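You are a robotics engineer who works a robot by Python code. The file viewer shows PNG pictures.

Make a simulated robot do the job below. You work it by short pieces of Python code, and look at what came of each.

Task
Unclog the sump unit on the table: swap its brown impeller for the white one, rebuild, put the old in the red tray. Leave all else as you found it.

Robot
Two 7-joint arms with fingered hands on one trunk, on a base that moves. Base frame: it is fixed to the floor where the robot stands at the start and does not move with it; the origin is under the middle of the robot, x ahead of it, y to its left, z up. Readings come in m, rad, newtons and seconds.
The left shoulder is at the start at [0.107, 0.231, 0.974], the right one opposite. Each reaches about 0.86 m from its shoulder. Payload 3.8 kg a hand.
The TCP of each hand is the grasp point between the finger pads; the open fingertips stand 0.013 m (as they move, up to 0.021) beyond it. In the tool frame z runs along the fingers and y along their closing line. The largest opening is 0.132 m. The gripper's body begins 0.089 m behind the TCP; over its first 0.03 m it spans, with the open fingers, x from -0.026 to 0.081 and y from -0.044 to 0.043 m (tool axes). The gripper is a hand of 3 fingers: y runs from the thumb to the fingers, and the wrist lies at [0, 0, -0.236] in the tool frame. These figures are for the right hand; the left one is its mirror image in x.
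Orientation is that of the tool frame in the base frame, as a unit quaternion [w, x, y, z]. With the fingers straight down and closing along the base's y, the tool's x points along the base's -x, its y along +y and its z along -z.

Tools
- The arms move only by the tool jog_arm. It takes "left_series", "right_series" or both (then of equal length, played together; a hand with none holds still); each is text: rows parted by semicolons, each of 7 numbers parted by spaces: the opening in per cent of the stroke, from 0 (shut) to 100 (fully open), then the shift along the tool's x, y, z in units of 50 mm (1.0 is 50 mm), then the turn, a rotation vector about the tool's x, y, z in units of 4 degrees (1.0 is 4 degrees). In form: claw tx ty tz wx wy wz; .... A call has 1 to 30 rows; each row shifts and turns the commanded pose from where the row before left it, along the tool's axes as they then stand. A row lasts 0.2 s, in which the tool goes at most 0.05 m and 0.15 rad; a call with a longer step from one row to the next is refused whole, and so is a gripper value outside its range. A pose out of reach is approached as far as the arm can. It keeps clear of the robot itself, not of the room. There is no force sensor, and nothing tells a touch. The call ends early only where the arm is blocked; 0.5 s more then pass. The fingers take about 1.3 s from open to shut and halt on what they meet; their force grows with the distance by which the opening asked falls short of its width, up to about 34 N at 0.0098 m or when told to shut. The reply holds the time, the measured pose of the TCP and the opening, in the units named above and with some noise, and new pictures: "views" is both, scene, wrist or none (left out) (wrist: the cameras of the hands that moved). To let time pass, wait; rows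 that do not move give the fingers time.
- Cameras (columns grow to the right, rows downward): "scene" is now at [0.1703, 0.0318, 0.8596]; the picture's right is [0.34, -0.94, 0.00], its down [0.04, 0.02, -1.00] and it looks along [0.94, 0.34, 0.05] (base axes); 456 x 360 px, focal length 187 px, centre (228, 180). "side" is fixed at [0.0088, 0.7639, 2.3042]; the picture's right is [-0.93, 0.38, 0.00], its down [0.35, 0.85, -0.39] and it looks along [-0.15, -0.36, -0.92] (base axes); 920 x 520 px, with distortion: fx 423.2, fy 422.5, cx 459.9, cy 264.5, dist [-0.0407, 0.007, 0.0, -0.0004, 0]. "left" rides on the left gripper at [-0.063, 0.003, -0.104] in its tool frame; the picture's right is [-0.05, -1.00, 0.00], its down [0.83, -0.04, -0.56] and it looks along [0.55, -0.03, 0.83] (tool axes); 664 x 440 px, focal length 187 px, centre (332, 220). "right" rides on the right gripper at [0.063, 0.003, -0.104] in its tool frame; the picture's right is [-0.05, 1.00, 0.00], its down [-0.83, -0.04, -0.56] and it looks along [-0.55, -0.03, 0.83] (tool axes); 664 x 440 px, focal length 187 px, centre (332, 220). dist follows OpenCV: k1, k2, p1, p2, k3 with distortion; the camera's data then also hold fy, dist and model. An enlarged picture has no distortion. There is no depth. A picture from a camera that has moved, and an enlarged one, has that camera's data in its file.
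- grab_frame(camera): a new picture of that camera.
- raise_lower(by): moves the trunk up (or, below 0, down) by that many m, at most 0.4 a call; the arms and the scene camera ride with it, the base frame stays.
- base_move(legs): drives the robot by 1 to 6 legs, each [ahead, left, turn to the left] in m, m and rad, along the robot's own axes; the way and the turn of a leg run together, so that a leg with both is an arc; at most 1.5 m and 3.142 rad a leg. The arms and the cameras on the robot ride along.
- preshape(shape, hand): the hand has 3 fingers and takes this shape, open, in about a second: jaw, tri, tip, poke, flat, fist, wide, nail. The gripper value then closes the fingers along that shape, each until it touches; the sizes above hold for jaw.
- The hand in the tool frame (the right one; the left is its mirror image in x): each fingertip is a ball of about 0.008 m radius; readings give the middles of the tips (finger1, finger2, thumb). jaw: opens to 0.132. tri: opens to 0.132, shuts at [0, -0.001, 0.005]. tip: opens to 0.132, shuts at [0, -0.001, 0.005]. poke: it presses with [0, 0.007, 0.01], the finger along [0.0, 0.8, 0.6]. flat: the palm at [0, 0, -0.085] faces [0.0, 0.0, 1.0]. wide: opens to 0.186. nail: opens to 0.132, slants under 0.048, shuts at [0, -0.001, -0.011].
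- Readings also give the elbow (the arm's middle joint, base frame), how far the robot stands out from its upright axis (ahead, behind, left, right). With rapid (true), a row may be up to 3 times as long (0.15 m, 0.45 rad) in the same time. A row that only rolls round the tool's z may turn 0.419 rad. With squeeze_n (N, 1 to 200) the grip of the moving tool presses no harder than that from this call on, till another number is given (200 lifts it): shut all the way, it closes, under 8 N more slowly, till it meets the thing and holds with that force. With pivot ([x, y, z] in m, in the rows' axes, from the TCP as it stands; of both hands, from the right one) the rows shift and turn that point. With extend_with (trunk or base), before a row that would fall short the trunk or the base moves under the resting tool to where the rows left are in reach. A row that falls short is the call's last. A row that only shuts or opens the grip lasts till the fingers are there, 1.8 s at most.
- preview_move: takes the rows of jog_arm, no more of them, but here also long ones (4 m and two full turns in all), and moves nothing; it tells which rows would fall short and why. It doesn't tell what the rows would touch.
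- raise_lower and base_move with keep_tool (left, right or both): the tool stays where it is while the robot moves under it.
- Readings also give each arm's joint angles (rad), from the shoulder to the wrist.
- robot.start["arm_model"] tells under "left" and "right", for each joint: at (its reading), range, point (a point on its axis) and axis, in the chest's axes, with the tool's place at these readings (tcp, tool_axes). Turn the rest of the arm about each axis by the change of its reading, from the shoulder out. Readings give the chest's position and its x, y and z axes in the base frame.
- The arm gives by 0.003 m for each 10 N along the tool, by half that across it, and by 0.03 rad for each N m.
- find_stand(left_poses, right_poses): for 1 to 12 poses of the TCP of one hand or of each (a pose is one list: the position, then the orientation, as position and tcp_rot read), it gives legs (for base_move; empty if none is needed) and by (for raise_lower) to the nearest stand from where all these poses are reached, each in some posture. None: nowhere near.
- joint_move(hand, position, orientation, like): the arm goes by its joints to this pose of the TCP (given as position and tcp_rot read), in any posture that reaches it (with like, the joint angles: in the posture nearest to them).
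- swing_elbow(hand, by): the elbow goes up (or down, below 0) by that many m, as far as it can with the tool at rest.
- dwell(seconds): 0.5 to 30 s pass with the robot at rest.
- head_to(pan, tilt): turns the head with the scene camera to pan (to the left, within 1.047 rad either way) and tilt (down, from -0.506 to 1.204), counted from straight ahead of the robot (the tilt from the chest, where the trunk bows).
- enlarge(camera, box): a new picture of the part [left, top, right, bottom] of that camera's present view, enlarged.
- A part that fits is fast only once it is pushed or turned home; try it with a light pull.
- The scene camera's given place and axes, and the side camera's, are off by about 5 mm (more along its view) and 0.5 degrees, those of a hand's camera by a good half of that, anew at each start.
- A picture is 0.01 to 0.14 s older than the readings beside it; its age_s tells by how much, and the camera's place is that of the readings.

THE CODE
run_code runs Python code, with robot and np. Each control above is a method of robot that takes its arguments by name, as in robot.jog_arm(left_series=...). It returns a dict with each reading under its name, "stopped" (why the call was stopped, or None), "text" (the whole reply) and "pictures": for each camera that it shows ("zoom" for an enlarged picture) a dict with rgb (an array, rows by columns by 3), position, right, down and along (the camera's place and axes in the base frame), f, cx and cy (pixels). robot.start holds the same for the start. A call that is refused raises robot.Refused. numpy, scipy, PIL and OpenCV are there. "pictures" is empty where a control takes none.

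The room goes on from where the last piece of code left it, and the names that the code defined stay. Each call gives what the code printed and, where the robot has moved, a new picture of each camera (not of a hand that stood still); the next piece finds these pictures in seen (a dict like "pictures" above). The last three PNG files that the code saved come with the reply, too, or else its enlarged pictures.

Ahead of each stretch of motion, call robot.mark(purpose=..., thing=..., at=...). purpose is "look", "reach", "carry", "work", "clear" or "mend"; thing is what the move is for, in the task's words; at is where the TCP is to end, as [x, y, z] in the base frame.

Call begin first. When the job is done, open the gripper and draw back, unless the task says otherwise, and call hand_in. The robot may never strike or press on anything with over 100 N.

Request:
begin()

```text
The code runs in /workdir/runs/start0.
t: 0.0
left_position: [0.4578, 0.3518, 1.0024]
left_tcp_rot: [0.0, 0.0, 1.0, 0.001]
left_width: 0.132
left_shape: jaw
left_fingertips: [[-0.0118, 0.0736, 0.0044], [0.0121, 0.0736, 0.0048], [0.0002, -0.0751, 0.0038]]
left_joint angles: [2.777, 1.656, -1.557, 1.695, -1.108, 2.011, -0.878]
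left_elbow: [0.2363, 0.4982, 1.1021]
right_position: [0.3617, -0.0856, 1.1001]
right_tcp_rot: [0.0, 0.001, 1.0, 0.001]
right_width: 0.1318
right_shape: jaw
right_fingertips: [[0.0121, 0.0734, 0.0051], [-0.0127, 0.0743, 0.0051], [0.0002, -0.0749, 0.0042]]
right_joint angles: [2.897, 1.033, -1.229, 1.642, 2.379, -2.011, -0.08]
right_elbow: [0.3211, -0.3426, 1.1923]
trunk travel left (down, up): [-0.254, 0.228]
robot x, y, heading: [0.002, -0.0008, 0.005]
stands out: [0.545, 0.297, 0.569, 0.413]
chest position: [0.0632, 0.0004, 0.9595]
chest axes: [[0.8178, 0.0, -0.5754], [0.0, 1.0, 0.0], [0.5754, 0.0, 0.8178]]
head pan, tilt: [0.351, -0.047]
at 0 s; pictures: scene, right, left, side
```

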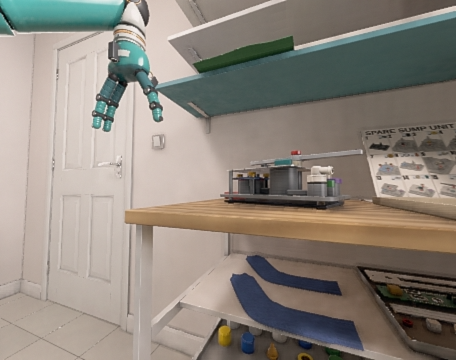

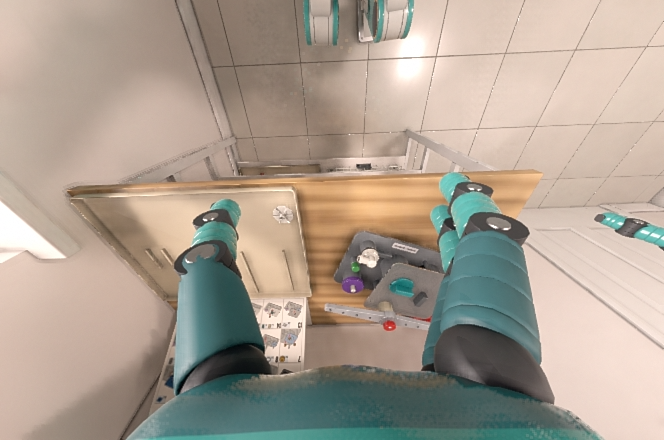

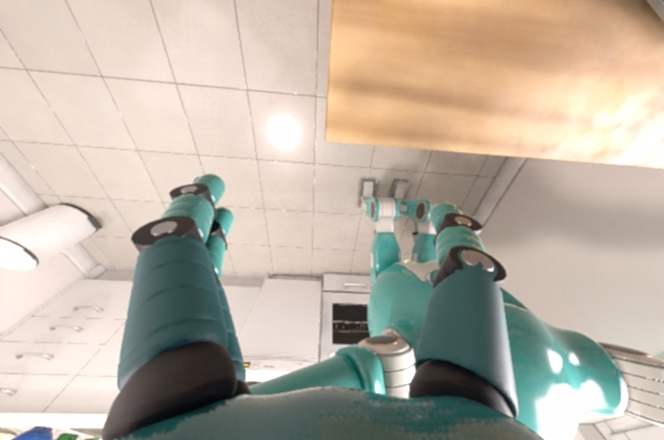

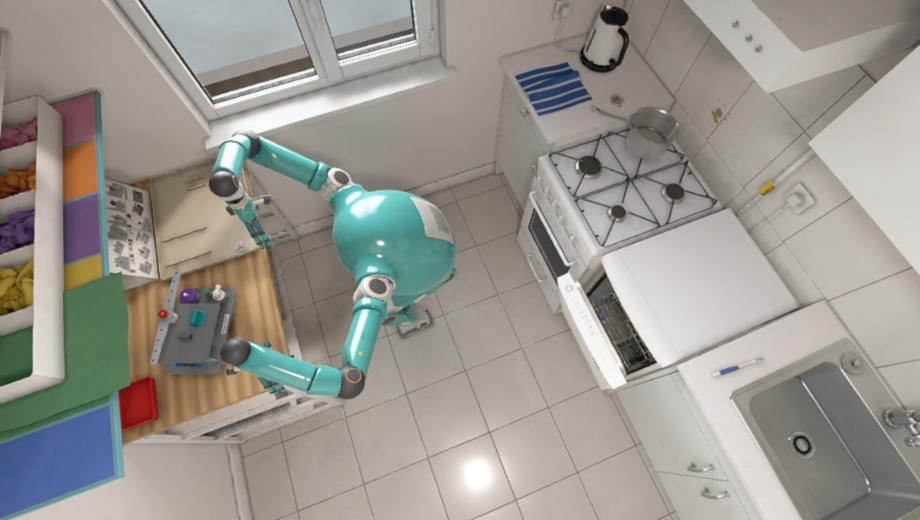

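```python
from PIL import Image
import json
def save(p,name): Image.fromarray(p['rgb']).save(name)
print(robot.start.keys())
print(robot.start['arm_model'])
for k,v in robot.start['pictures'].items(): print(k,{a:b for a,b in v.items() if a!='rgb'})
r=robot.enlarge(camera='side',box=[100,240,280,440]); save(r['pictures']['zoom'],'a.png'); print(r['text'])
r=robot.enlarge(camera='scene',box=[215,130,365,230]); save(r['pictures']['zoom'],'b.png')
r=robot.enlarge(camera='right',box=[315,220,455,340]); save(r['pictures']['zoom'],'c.png')
```

```text
dict_keys(['stopped', 'text', 't', 'left_position', 'left_tcp_rot', 'left_width', 'left_shape', 'left_fingertips', 'left_joint angles', 'left_elbow', 'right_position', 'right_tcp_rot', 'right_width', 'right_shape', 'right_fingertips', 'right_joint angles', 'right_elbow', 'trunk travel left (down, up)', 'robot x, y, heading', 'stands out', 'chest position', 'chest axes', 'head pan, tilt', 'pictures', 'arm_model'])
{'left': {'at': [2.77612, 1.65649, -1.55718, 1.69454, -1.10898, 2.00992, -0.8772], 'range': [[-1.15192, 2.96706], [-0.40143, 2.56563], [-2.56563, 2.56563], [0.03491, 2.51327], [-2.86234, 2.86234], [-2.00713, 2.00713], [-3.00197, 3.00197]], 'point': [[0.02, 0.1739, 0.0], [0.0273, 0.2313, 0.0377], [0.0346, 0.3159, 0.084], [0.0617, 0.4993, 0.216], [0.0961, 0.4681, 0.3043], [0.1618, 0.351, 0.4557], [0.1934, 0.351, 0.4107]], 'axis': [[0.0, -0.9553, -0.2955], [-0.9339, -0.1056, 0.3415], [-0.076, -0.8748, -0.4785], [0.9386, 0.0992, -0.3304], [-0.3246, 0.5786, -0.7483], [0.5229, 0.769, 0.3678], [-0.5755, 0.0001, 0.8178]], 'slides': [False, False, False, False, False, False, False], 'tcp': [0.2978, 0.351, 0.2624], 'tool_axes': [[-0.8178, -0.0001, -0.5755], [0.0, 1.0, -0.0002], [0.5755, -0.0001, -0.8178]]}, 'right': {'at': [2.89794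, 1.03341, -1.22906, 1.64218, 2.37836, -2.0101, -0.07959], 'range': [[-1.15192, 2.96706], [-0.40143, 2.56563], [-2.56563, 2.56563], [0.03491, 2.51327], [-2.86234, 2.86234], [-2.00713, 2.00713], [-3.00197, 3.00197]], 'point': [[0.02, -0.1739, 0.0], [0.0249, -0.231, 0.0384], [0.0423, -0.2723, 0.1241], [0.0776, -0.3427, 0.3377], [0.0649, -0.2676, 0.402], [0.0274, -0.0851, 0.4811], [0.059, -0.0851, 0.4361]], 'axis': [[0.0, -0.9553, 0.2955], [0.9705, -0.0713, -0.2305], [0.1792, -0.4265, 0.8866], [-0.9685, -0.2349, 0.0828], [-0.1853, 0.9016, 0.3908], [0.8149, -0.0813, 0.5739], [0.5759, 0.0011, -0.8175]], 'slides': [False, False, False, False, False, False, False], 'tcp': [0.1635, -0.0849, 0.2879], 'tool_axes': [[-0.8175, 0.0018, -0.5759], [0.0008, 1.0, 0.0019], [0.5759, 0.0011, -0.8175]]}}
scene {'position': array([0.1703, 0.0318, 0.8596]), 'right': array([ 0.3441, -0.9389,  0.    ]), 'down': array([ 0.044 ,  0.0161, -0.9989]), 'along': array([0.9379, 0.3437, 0.0469]), 'f': 187.3, 'cx': 228.0, 'cy': 180.0, 'age_s': 0.033}
right {'position': array([ 0.2995, -0.0811,  1.2044]), 'right': array([5.330e-02, 9.986e-01, 6.000e-04]), 'down': array([ 0.8303, -0.0447,  0.5554]), 'along': array([ 0.5546, -0.029 , -0.8316]), 'f': 187.2, 'cx': 332.0, 'cy': 220.0, 'age_s': 0.043}
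left {'position': array([0.5202, 0.3528, 1.1059]), 'right': array([ 0.0512, -0.9986, -0.0022]), 'down': array([-0.8302, -0.0437,  0.5557]), 'along': array([-0.5551, -0.0267, -0.8313]), 'f': 187.2, 'cx': 332.0, 'cy': 220.0, 'age_s': 0.032}
side {'position': array([0.0088, 0.7639, 2.3042]), 'right': array([-0.9258,  0.3779,  0.    ]), 'down': array([ 0.3482,  0.8531, -0.3885]), 'along': array([-0.1468, -0.3597, -0.9215]), 'f': 423.2, 'cx': 459.9, 'cy': 264.5, 'fy': 422.5, 'dist': array([-0.0407,  0.007 ,  0.    , -0.0004,  0.    ]), 'model': 'radial', 'age_s': 0.109}
2.50 times; it has an f, cx and cy of its own
at 0 s; pictures: a.png, b.png, c.png
```

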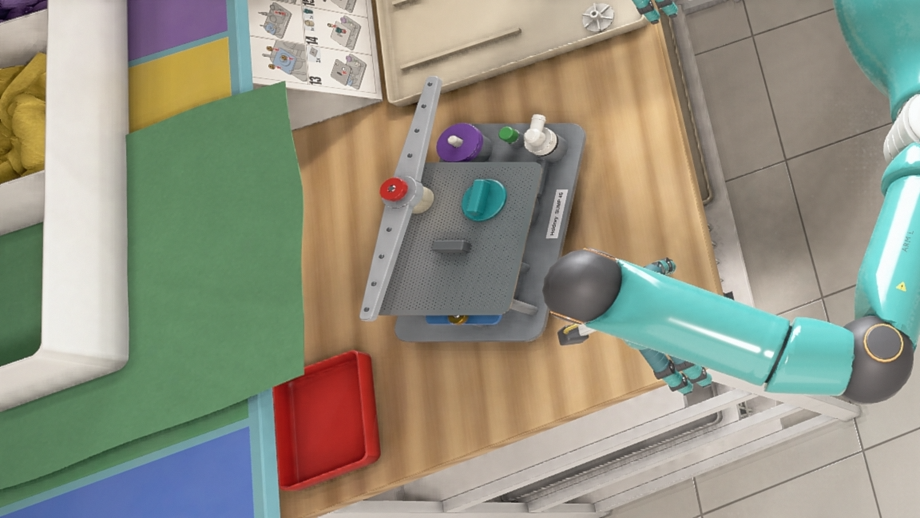

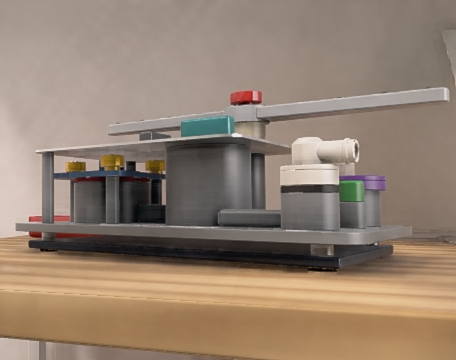

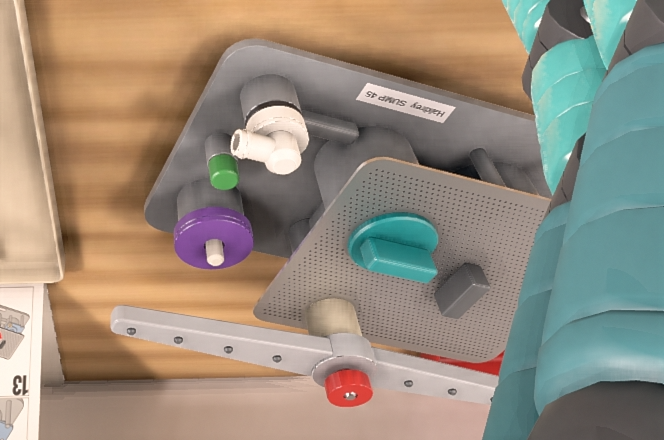

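```python
robot.mark(purpose='look',thing='placard',at=[0.3617,-0.0856,1.1001])
r=robot.head_to(pan=-0.42,tilt=0.0); print(r['text'])
save(r['pictures']['scene'],'a.png')
```

```text
t: 1.5
left_position: [0.4578, 0.3518, 1.0024]
left_tcp_rot: [0.0, 0.0, 1.0, 0.001]
left_width: 0.132
left_shape: jaw
left_fingertips: [[-0.0118, 0.0736, 0.0044], [0.0121, 0.0736, 0.0048], [0.0002, -0.0751, 0.0038]]
left_joint angles: [2.777, 1.656, -1.557, 1.695, -1.108, 2.011, -0.878]
left_elbow: [0.2363, 0.4982, 1.1021]
right_position: [0.3617, -0.0856, 1.1001]
right_tcp_rot: [0.0, 0.001, 1.0, 0.001]
right_width: 0.1318
right_shape: jaw
right_fingertips: [[0.0121, 0.0734, 0.0051], [-0.0127, 0.0743, 0.0051], [0.0002, -0.0749, 0.0042]]
right_joint angles: [2.897, 1.033, -1.229, 1.642, 2.379, -2.011, -0.08]
right_elbow: [0.3211, -0.3426, 1.1923]
trunk travel left (down, up): [-0.254, 0.228]
robot x, y, heading: [0.002, -0.0008, 0.005]
stands out: [0.545, 0.297, 0.569, 0.413]
chest position: [0.0632, 0.0004, 0.9595]
chest axes: [[0.8178, 0.0, -0.5754], [0.0, 1.0, 0.0], [0.5754, 0.0, 0.8178]]
head pan, tilt: [-0.422, 0.002]
at 2 s; pictures: scene, side, a.png
```

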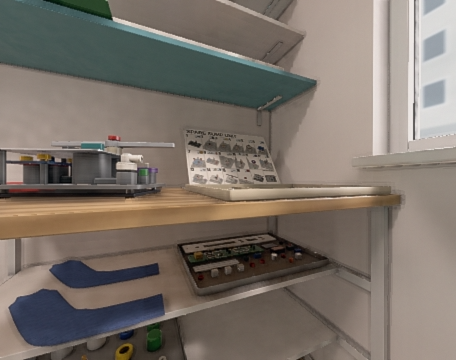

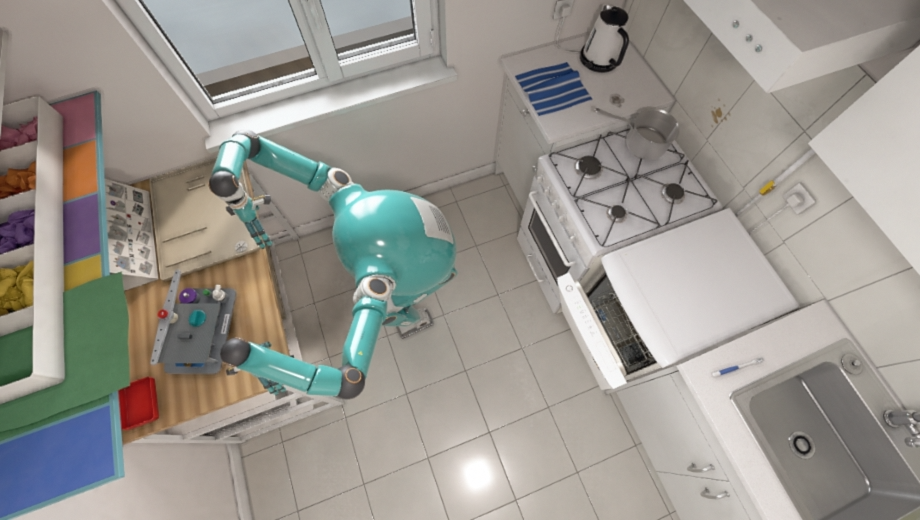

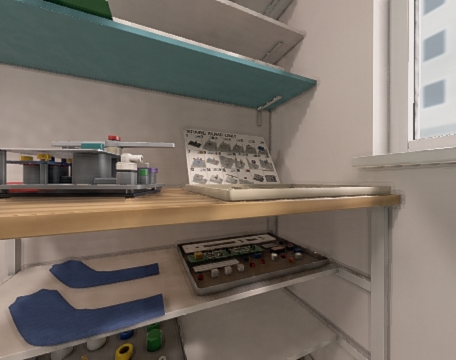

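```python
def zoom(cam,box,name=None,scale=1):
    r=robot.enlarge(camera=cam,box=box); p=r['pictures']['zoom']
    if name:
        im=Image.fromarray(p['rgb'])
        if scale!=1: im=im.resize((int(im.width*scale),int(im.height*scale)),Image.LANCZOS)
        im.save(name)
    return p
zoom('scene',[180,124,240,172],'a.png',2.4)
zoom('scene',[222,130,282,188],'b.png',2.4)
zoom('right',[145,292,315,400],'c.png',1.8)
```

```text
at 2 s; pictures: a.png, b.png, c.png
```

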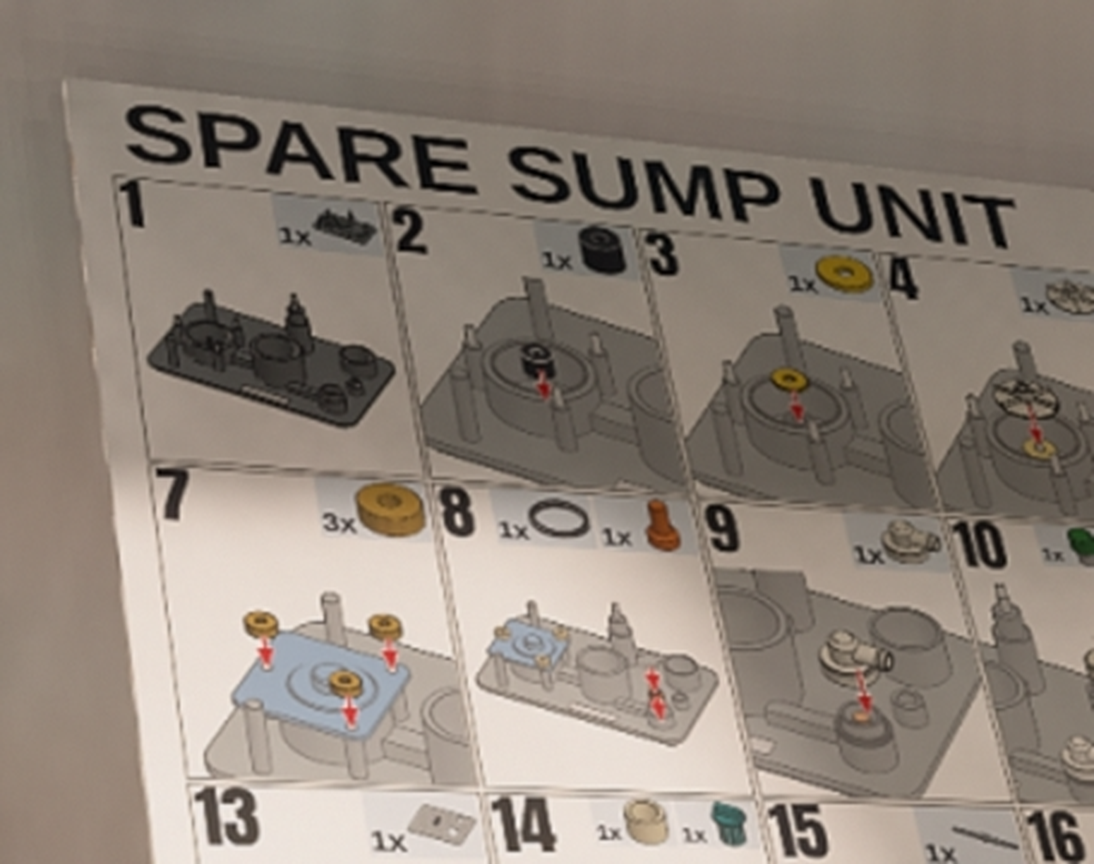

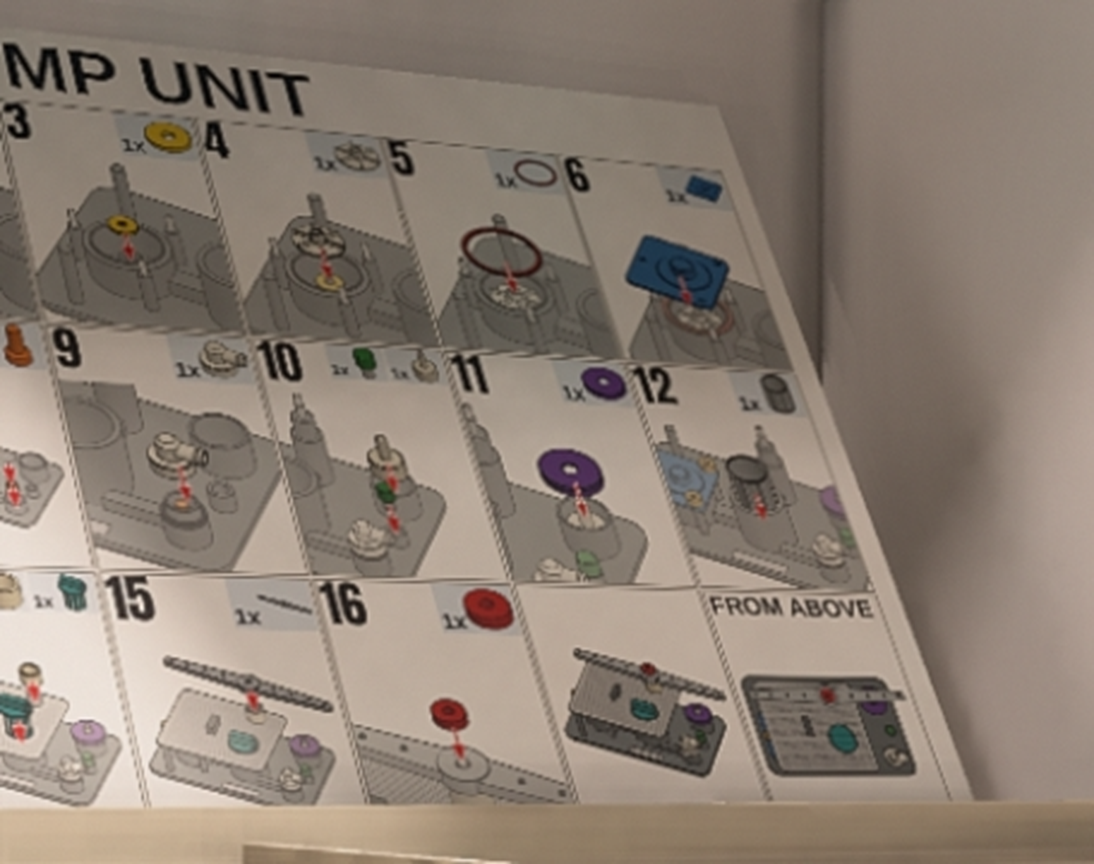

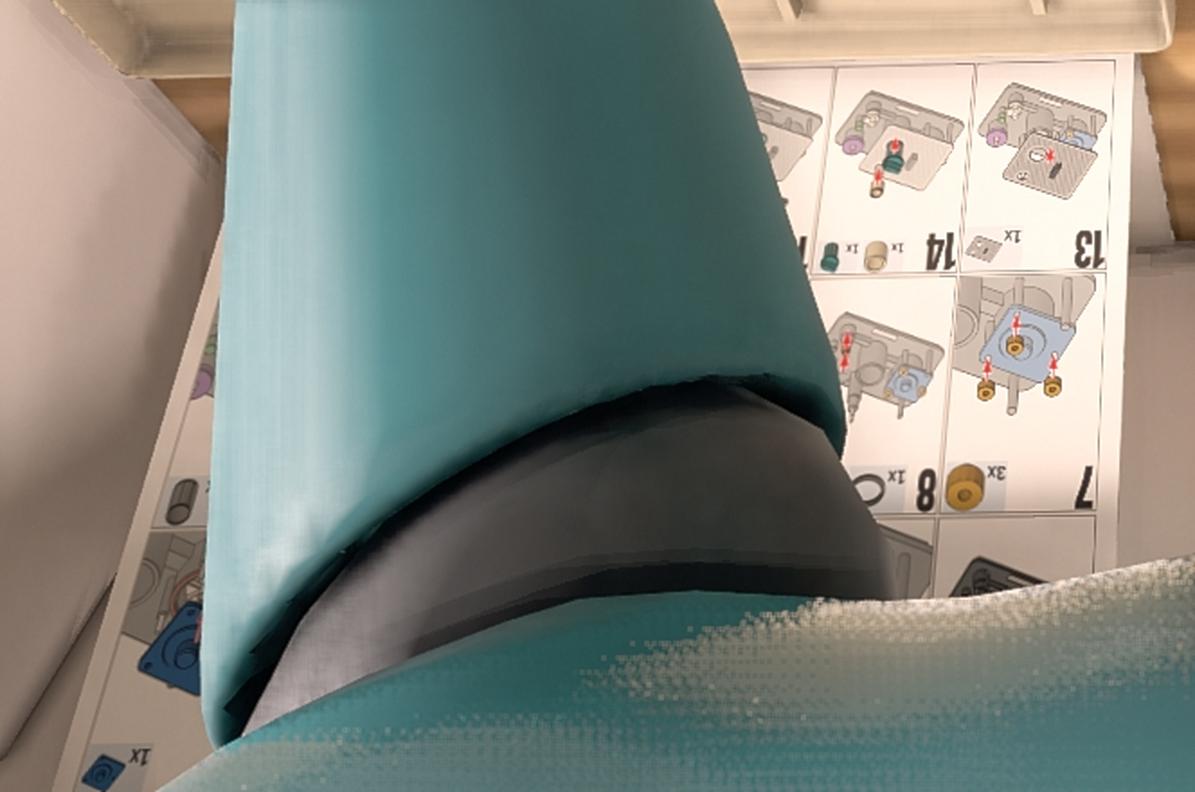

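```python
zoom('right',[215,292,315,358],'a.png',1.8)
zoom('scene',[183,150,259,195],'b.png',2.6)
zoom('side',[100,170,190,290],'c.png',1.5)
```

```text
at 2 s; pictures: a.png, b.png, c.png
```

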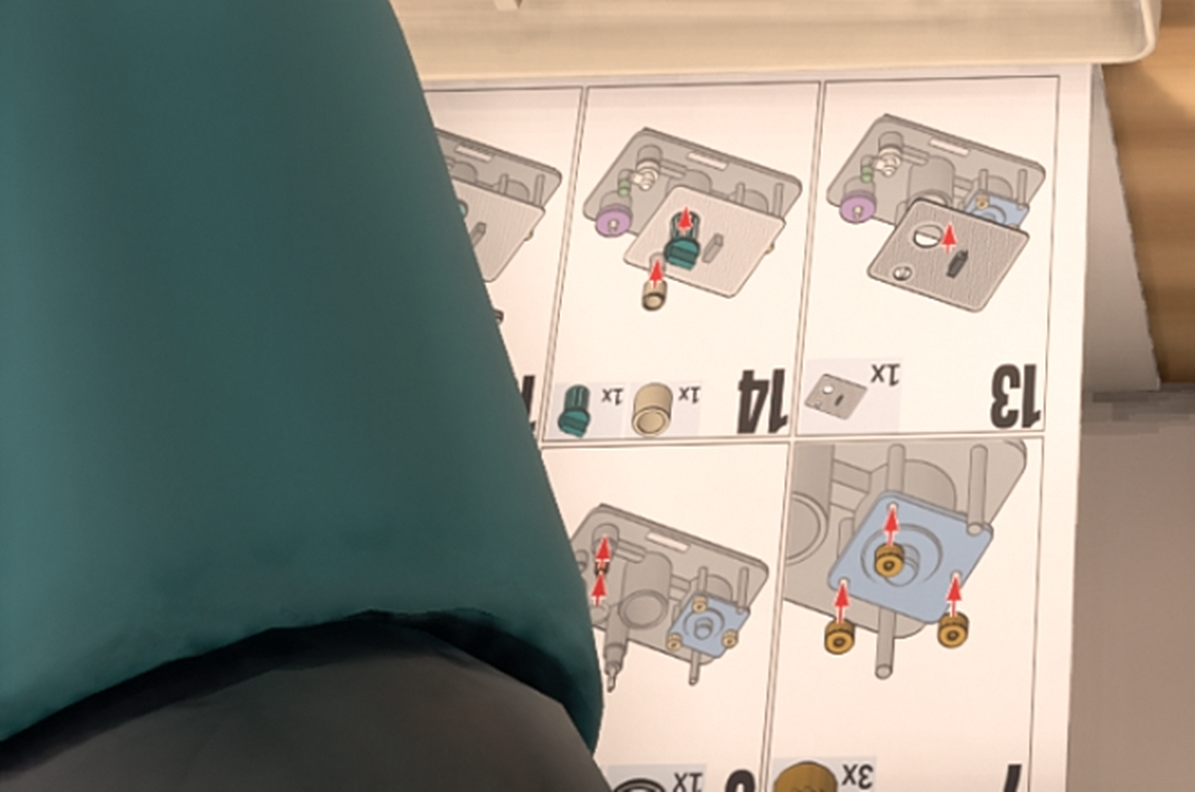

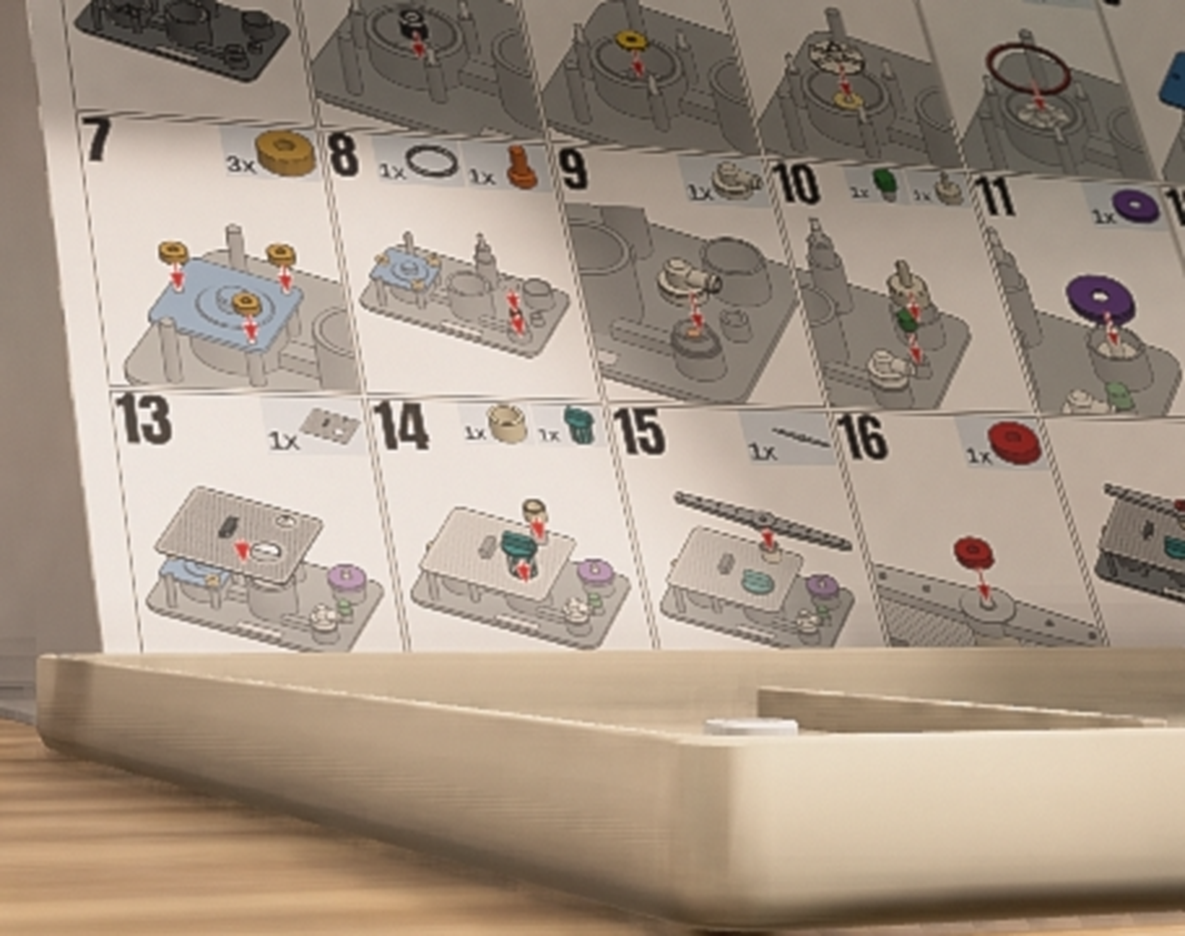

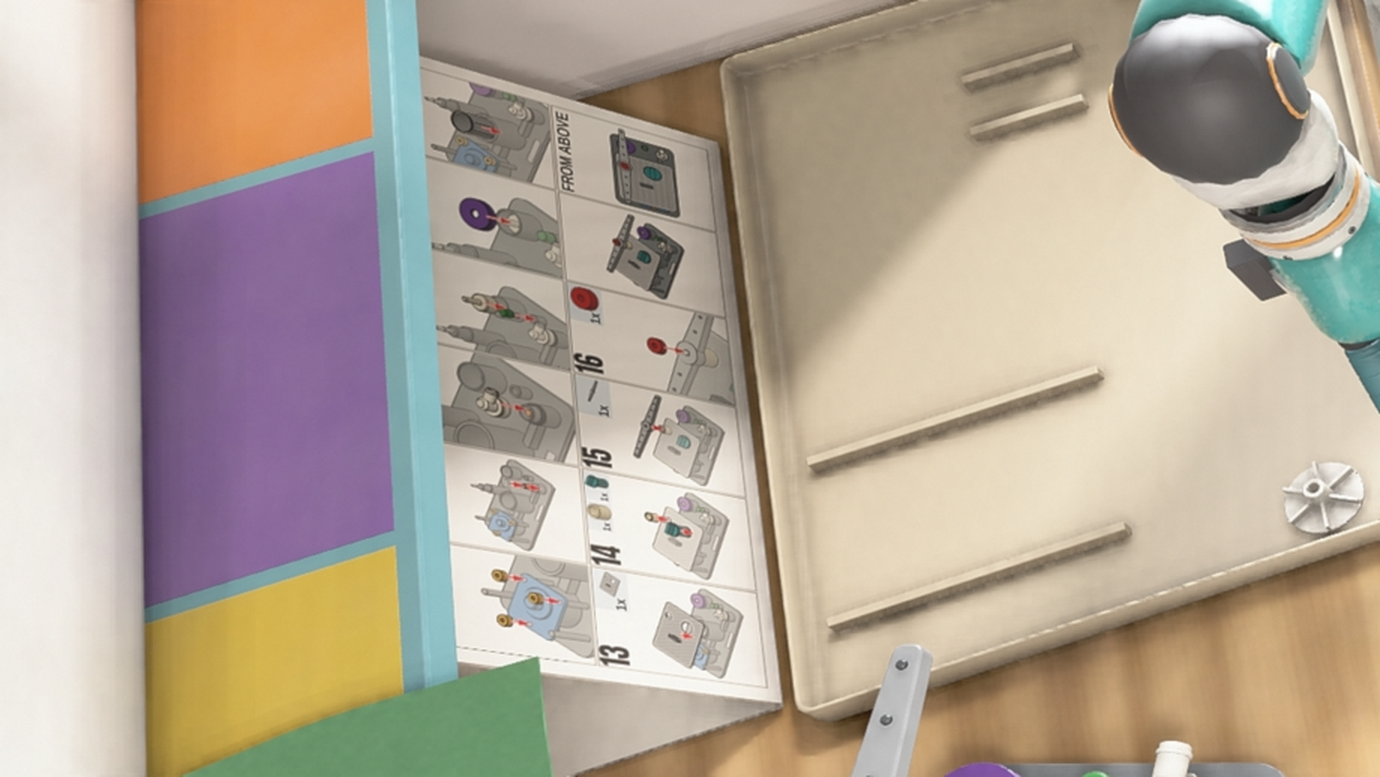

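```python
zoom('side',[125,278,255,370],'a.png',1.5)
zoom('side',[140,160,290,290],'b.png',1.5)
zoom('right',[60,175,325,310],'c.png',2)
```

```text
at 2 s; pictures: a.png, b.png, c.png
```

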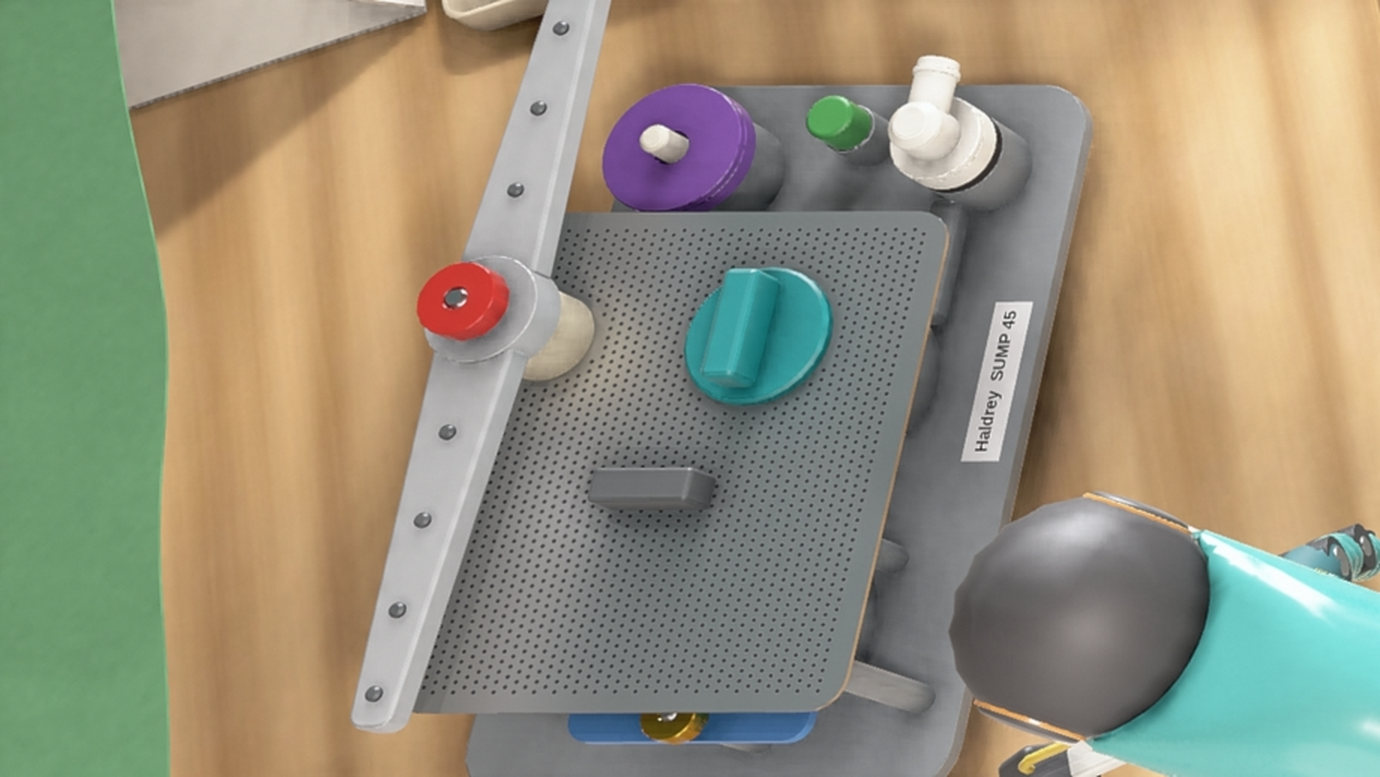

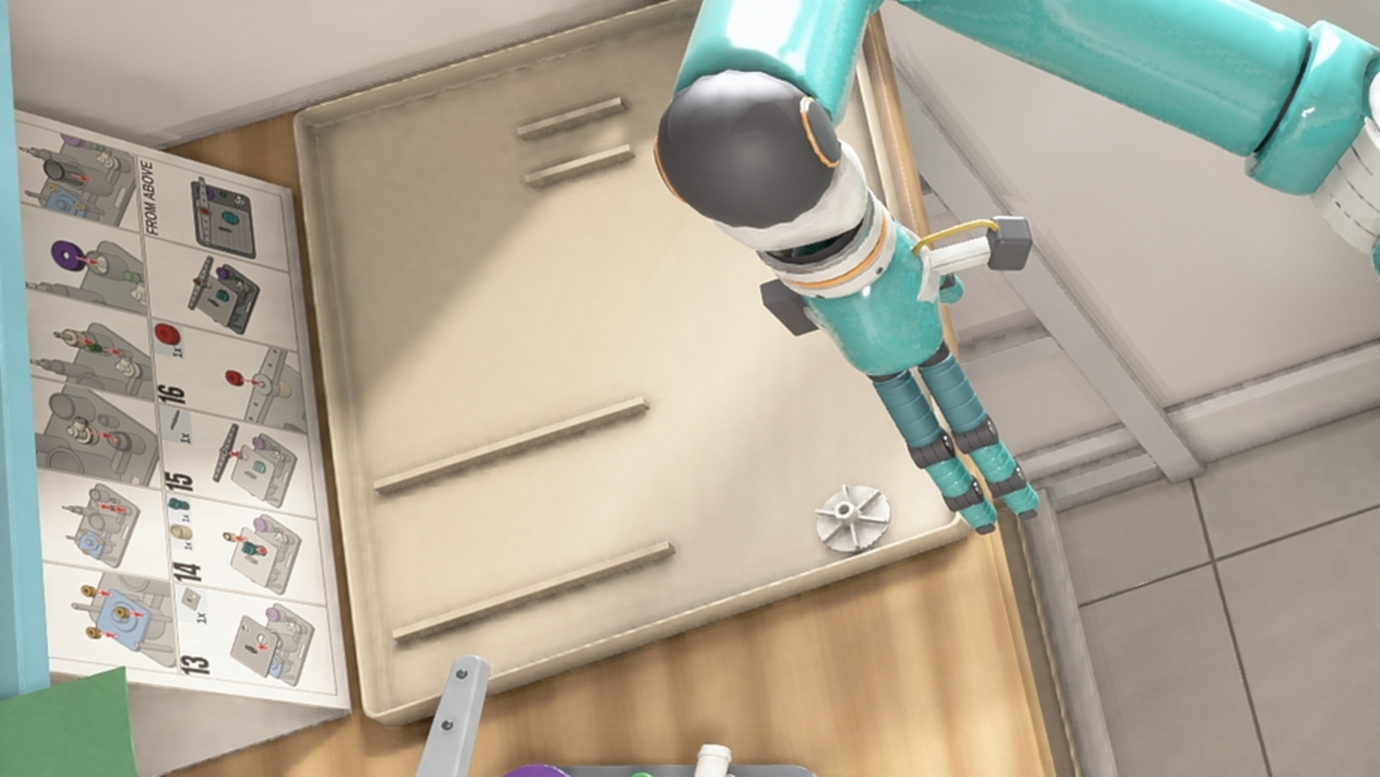

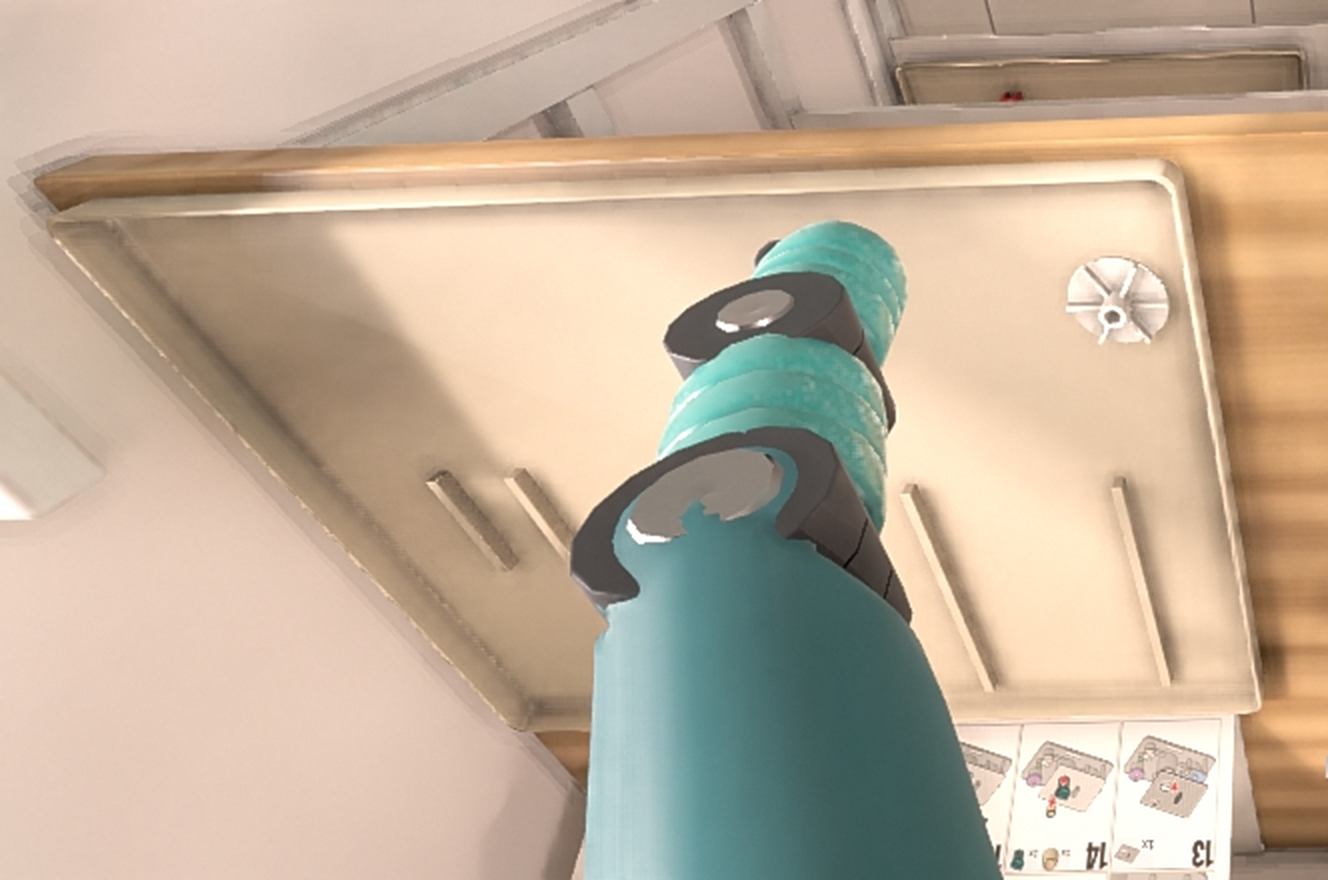

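```python
zoom('scene',[0,135,76,200],'a.png',2.6)
zoom('scene',[50,128,126,198],'b.png',2.6)
zoom('scene',[100,130,180,200],'c.png',2.6)
```

```text
at 2 s; pictures: a.png, b.png, c.png
```

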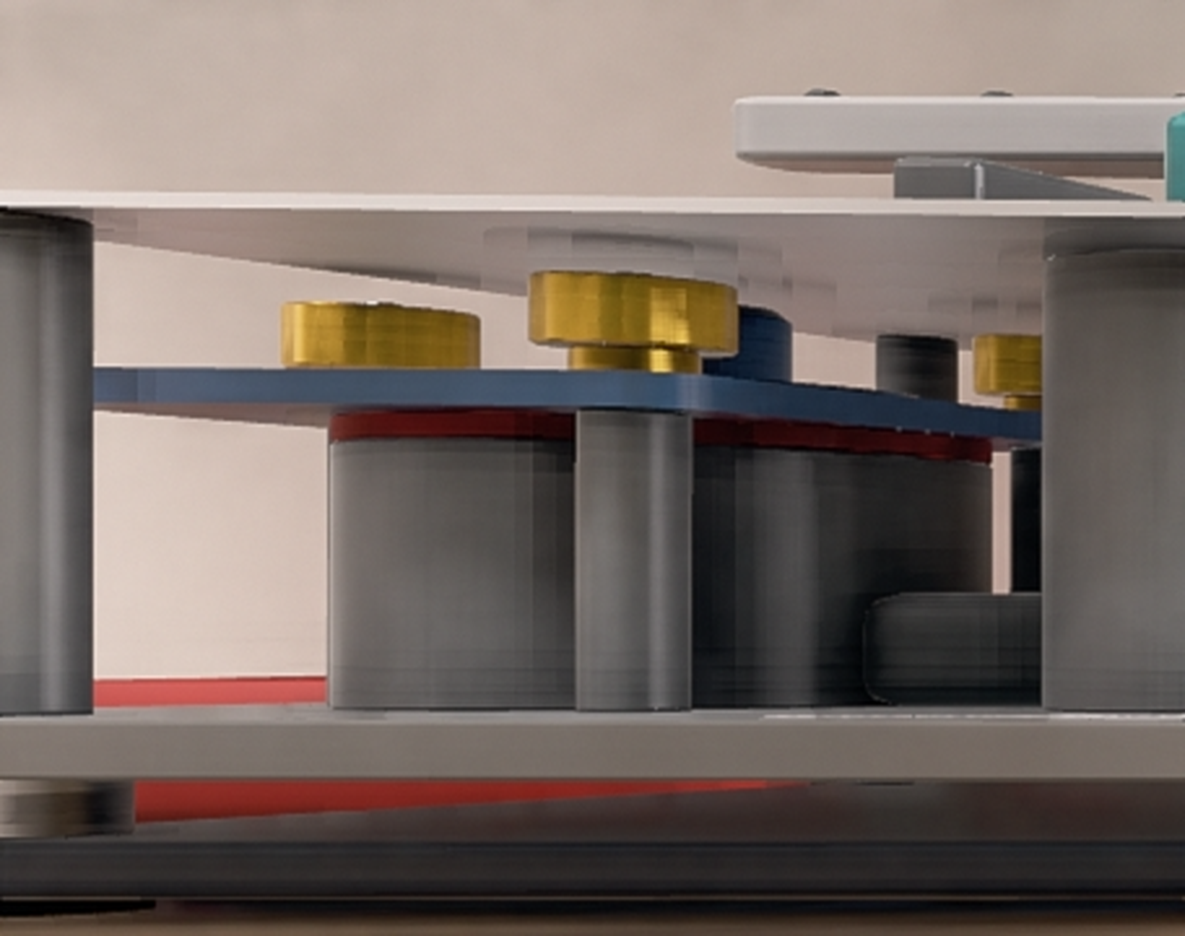

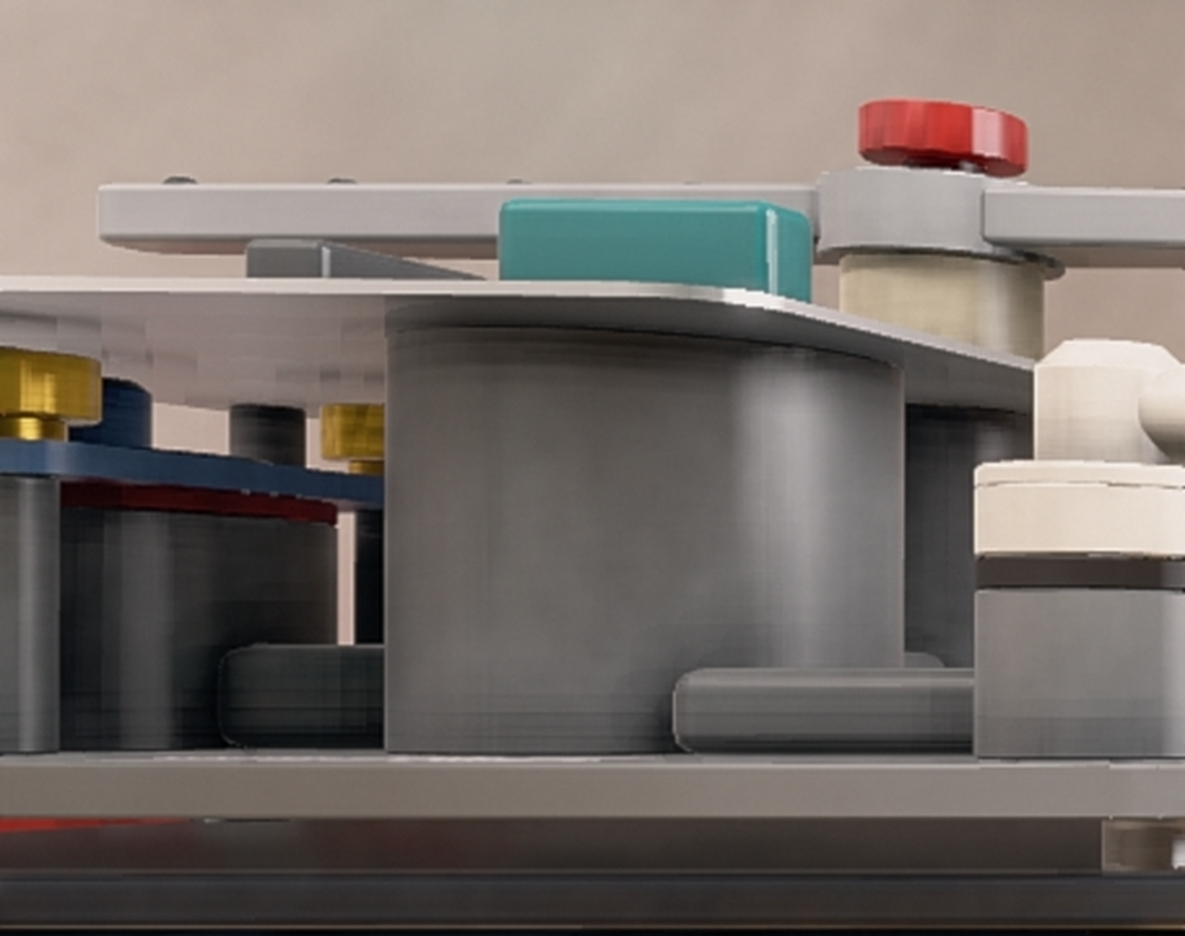

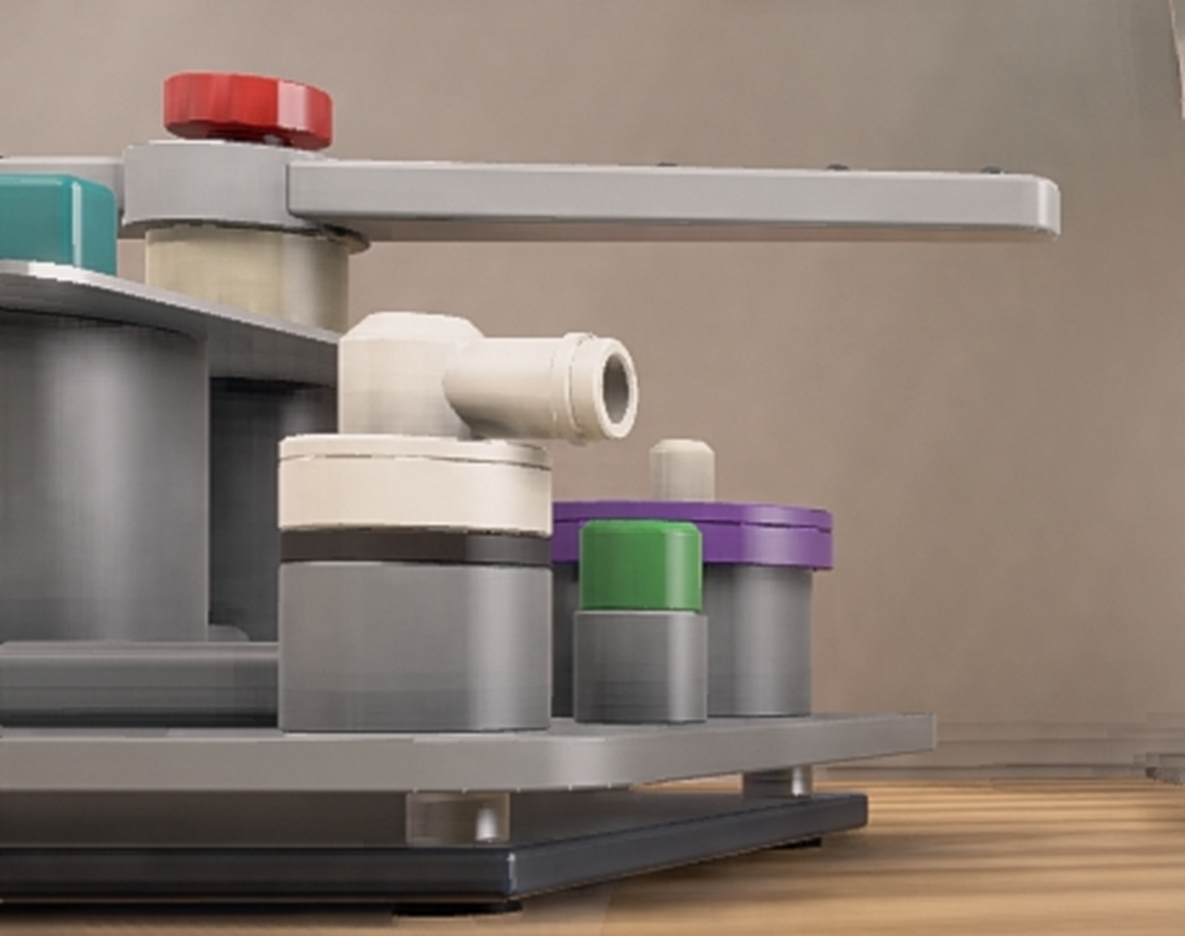

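```python
import cv2, pickle
from scipy.spatial.transform import Rotation as Rot
from scipy.optimize import least_squares
np.set_printoptions(precision=4,suppress=True,linewidth=150)
Z={}
def zoom(cam,box,name=None,scale=1,key=None):
    r=robot.enlarge(camera=cam,box=[int(round(b)) for b in box]); p=dict(r['pictures']['zoom'])
    im=Image.fromarray(p['rgb'])
    if scale!=1:
        w,h=int(round(im.width*scale)),int(round(im.height*scale))
        im=im.resize((w,h),Image.LANCZOS)
        p['rgb']=np.array(im); p['f']*=scale; p['cx']*=scale; p['cy']*=scale
        if 'fy' in p: p['fy']*=scale
    p['cam']=cam
    if name: im.save(name+'.png'); Z[name]=p
    if key: Z[key]=p
    return p
def ray(p,u,v):
    if isinstance(p,str): p=Z[p]
    x=(u-p['cx'])/p['f']; y=(v-p['cy'])/p.get('fy',p['f'])
    if 'dist' in p and p['dist'] is not None and np.any(p['dist']):
        q=cv2.undistortPoints(np.array([[[x,y]]],float),np.eye(3),np.array(p['dist'],float))[0,0]; x,y=q
    d=np.array(p['along'])+x*np.array(p['right'])+y*np.array(p['down'])
    return np.array(p['position'],float),d/np.linalg.norm(d)
def proj(p,X):
    if isinstance(p,str): p=Z[p]
    X=np.atleast_2d(np.array(X,float))-p['position']
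    x=X@p['right']/(X@p['along']); y=X@p['down']/(X@p['along'])
    if 'dist' in p and p['dist'] is not None and np.any(p['dist']):
        k1,k2,p1,p2,k3=p['dist']; r2=x*x+y*y; g=1+k1*r2+k2*r2*r2+k3*r2**3
        x,y=x*g+2*p1*x*y+p2*(r2+2*x*x), y*g+p1*(r2+2*y*y)+2*p2*x*y
    return np.stack([p['cx']+p['f']*x,p['cy']+p.get('fy',p['f'])*y],-1).squeeze()
def onz(p,u,v,z):
    o,d=ray(p,u,v); return o+d*(z-o[2])/d[2]
def tri(*obs):
    A=np.zeros((3,3));b=np.zeros(3);rs=[]
    for p,u,v in obs:
        o,d=ray(p,u,v); M=np.eye(3)-np.outer(d,d); A+=M;b+=M@o; rs.append((o,M))
    X=np.linalg.solve(A,b)
    return X,np.array([np.linalg.norm(M@(X-o)) for o,M in rs])
p=zoom('side',[110,255,270,385],'s0',1.5); print({a:b for a,b in p.items() if a!='rgb'})
p=zoom('scene',[0,100,180,220],'h0',3); print({a:b for a,b in p.items() if a!='rgb'})
p=zoom('right',[315,220,455,340],'r0',2); print({a:b for a,b in p.items() if a!='rgb'})
```

```text
{'position': array([0.0088, 0.7639, 2.3042]), 'right': array([-0.9258,  0.3779,  0.    ]), 'down': array([ 0.3482,  0.8531, -0.3885]), 'along': array([-0.1468, -0.3597, -0.9215]), 'f': 2453.25, 'cx': 2287.05, 'cy': 56.699999999999996, 'age_s': 0.086, 'cam': 'side'}
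{'position': array([ 0.169 , -0.0383,  0.8551]), 'right': array([-0.4098, -0.9122,  0.    ]), 'down': array([-0.001 ,  0.0004, -1.    ]), 'along': array([ 0.9122, -0.4098, -0.0011]), 'f': 1423.5, 'cx': 1732.8000000000002, 'cy': 692.0999999999999, 'age_s': 0.044, 'cam': 'scene'}
{'position': array([ 0.2995, -0.0811,  1.2044]), 'right': array([0.0533, 0.9986, 0.0007]), 'down': array([ 0.8303, -0.0447,  0.5554]), 'along': array([ 0.5546, -0.029 , -0.8316]), 'f': 1373.0, 'cx': 275.4, 'cy': 0.0, 'age_s': 0.02, 'cam': 'right'}
at 2 s; pictures: s0.png, h0.png, r0.png
```

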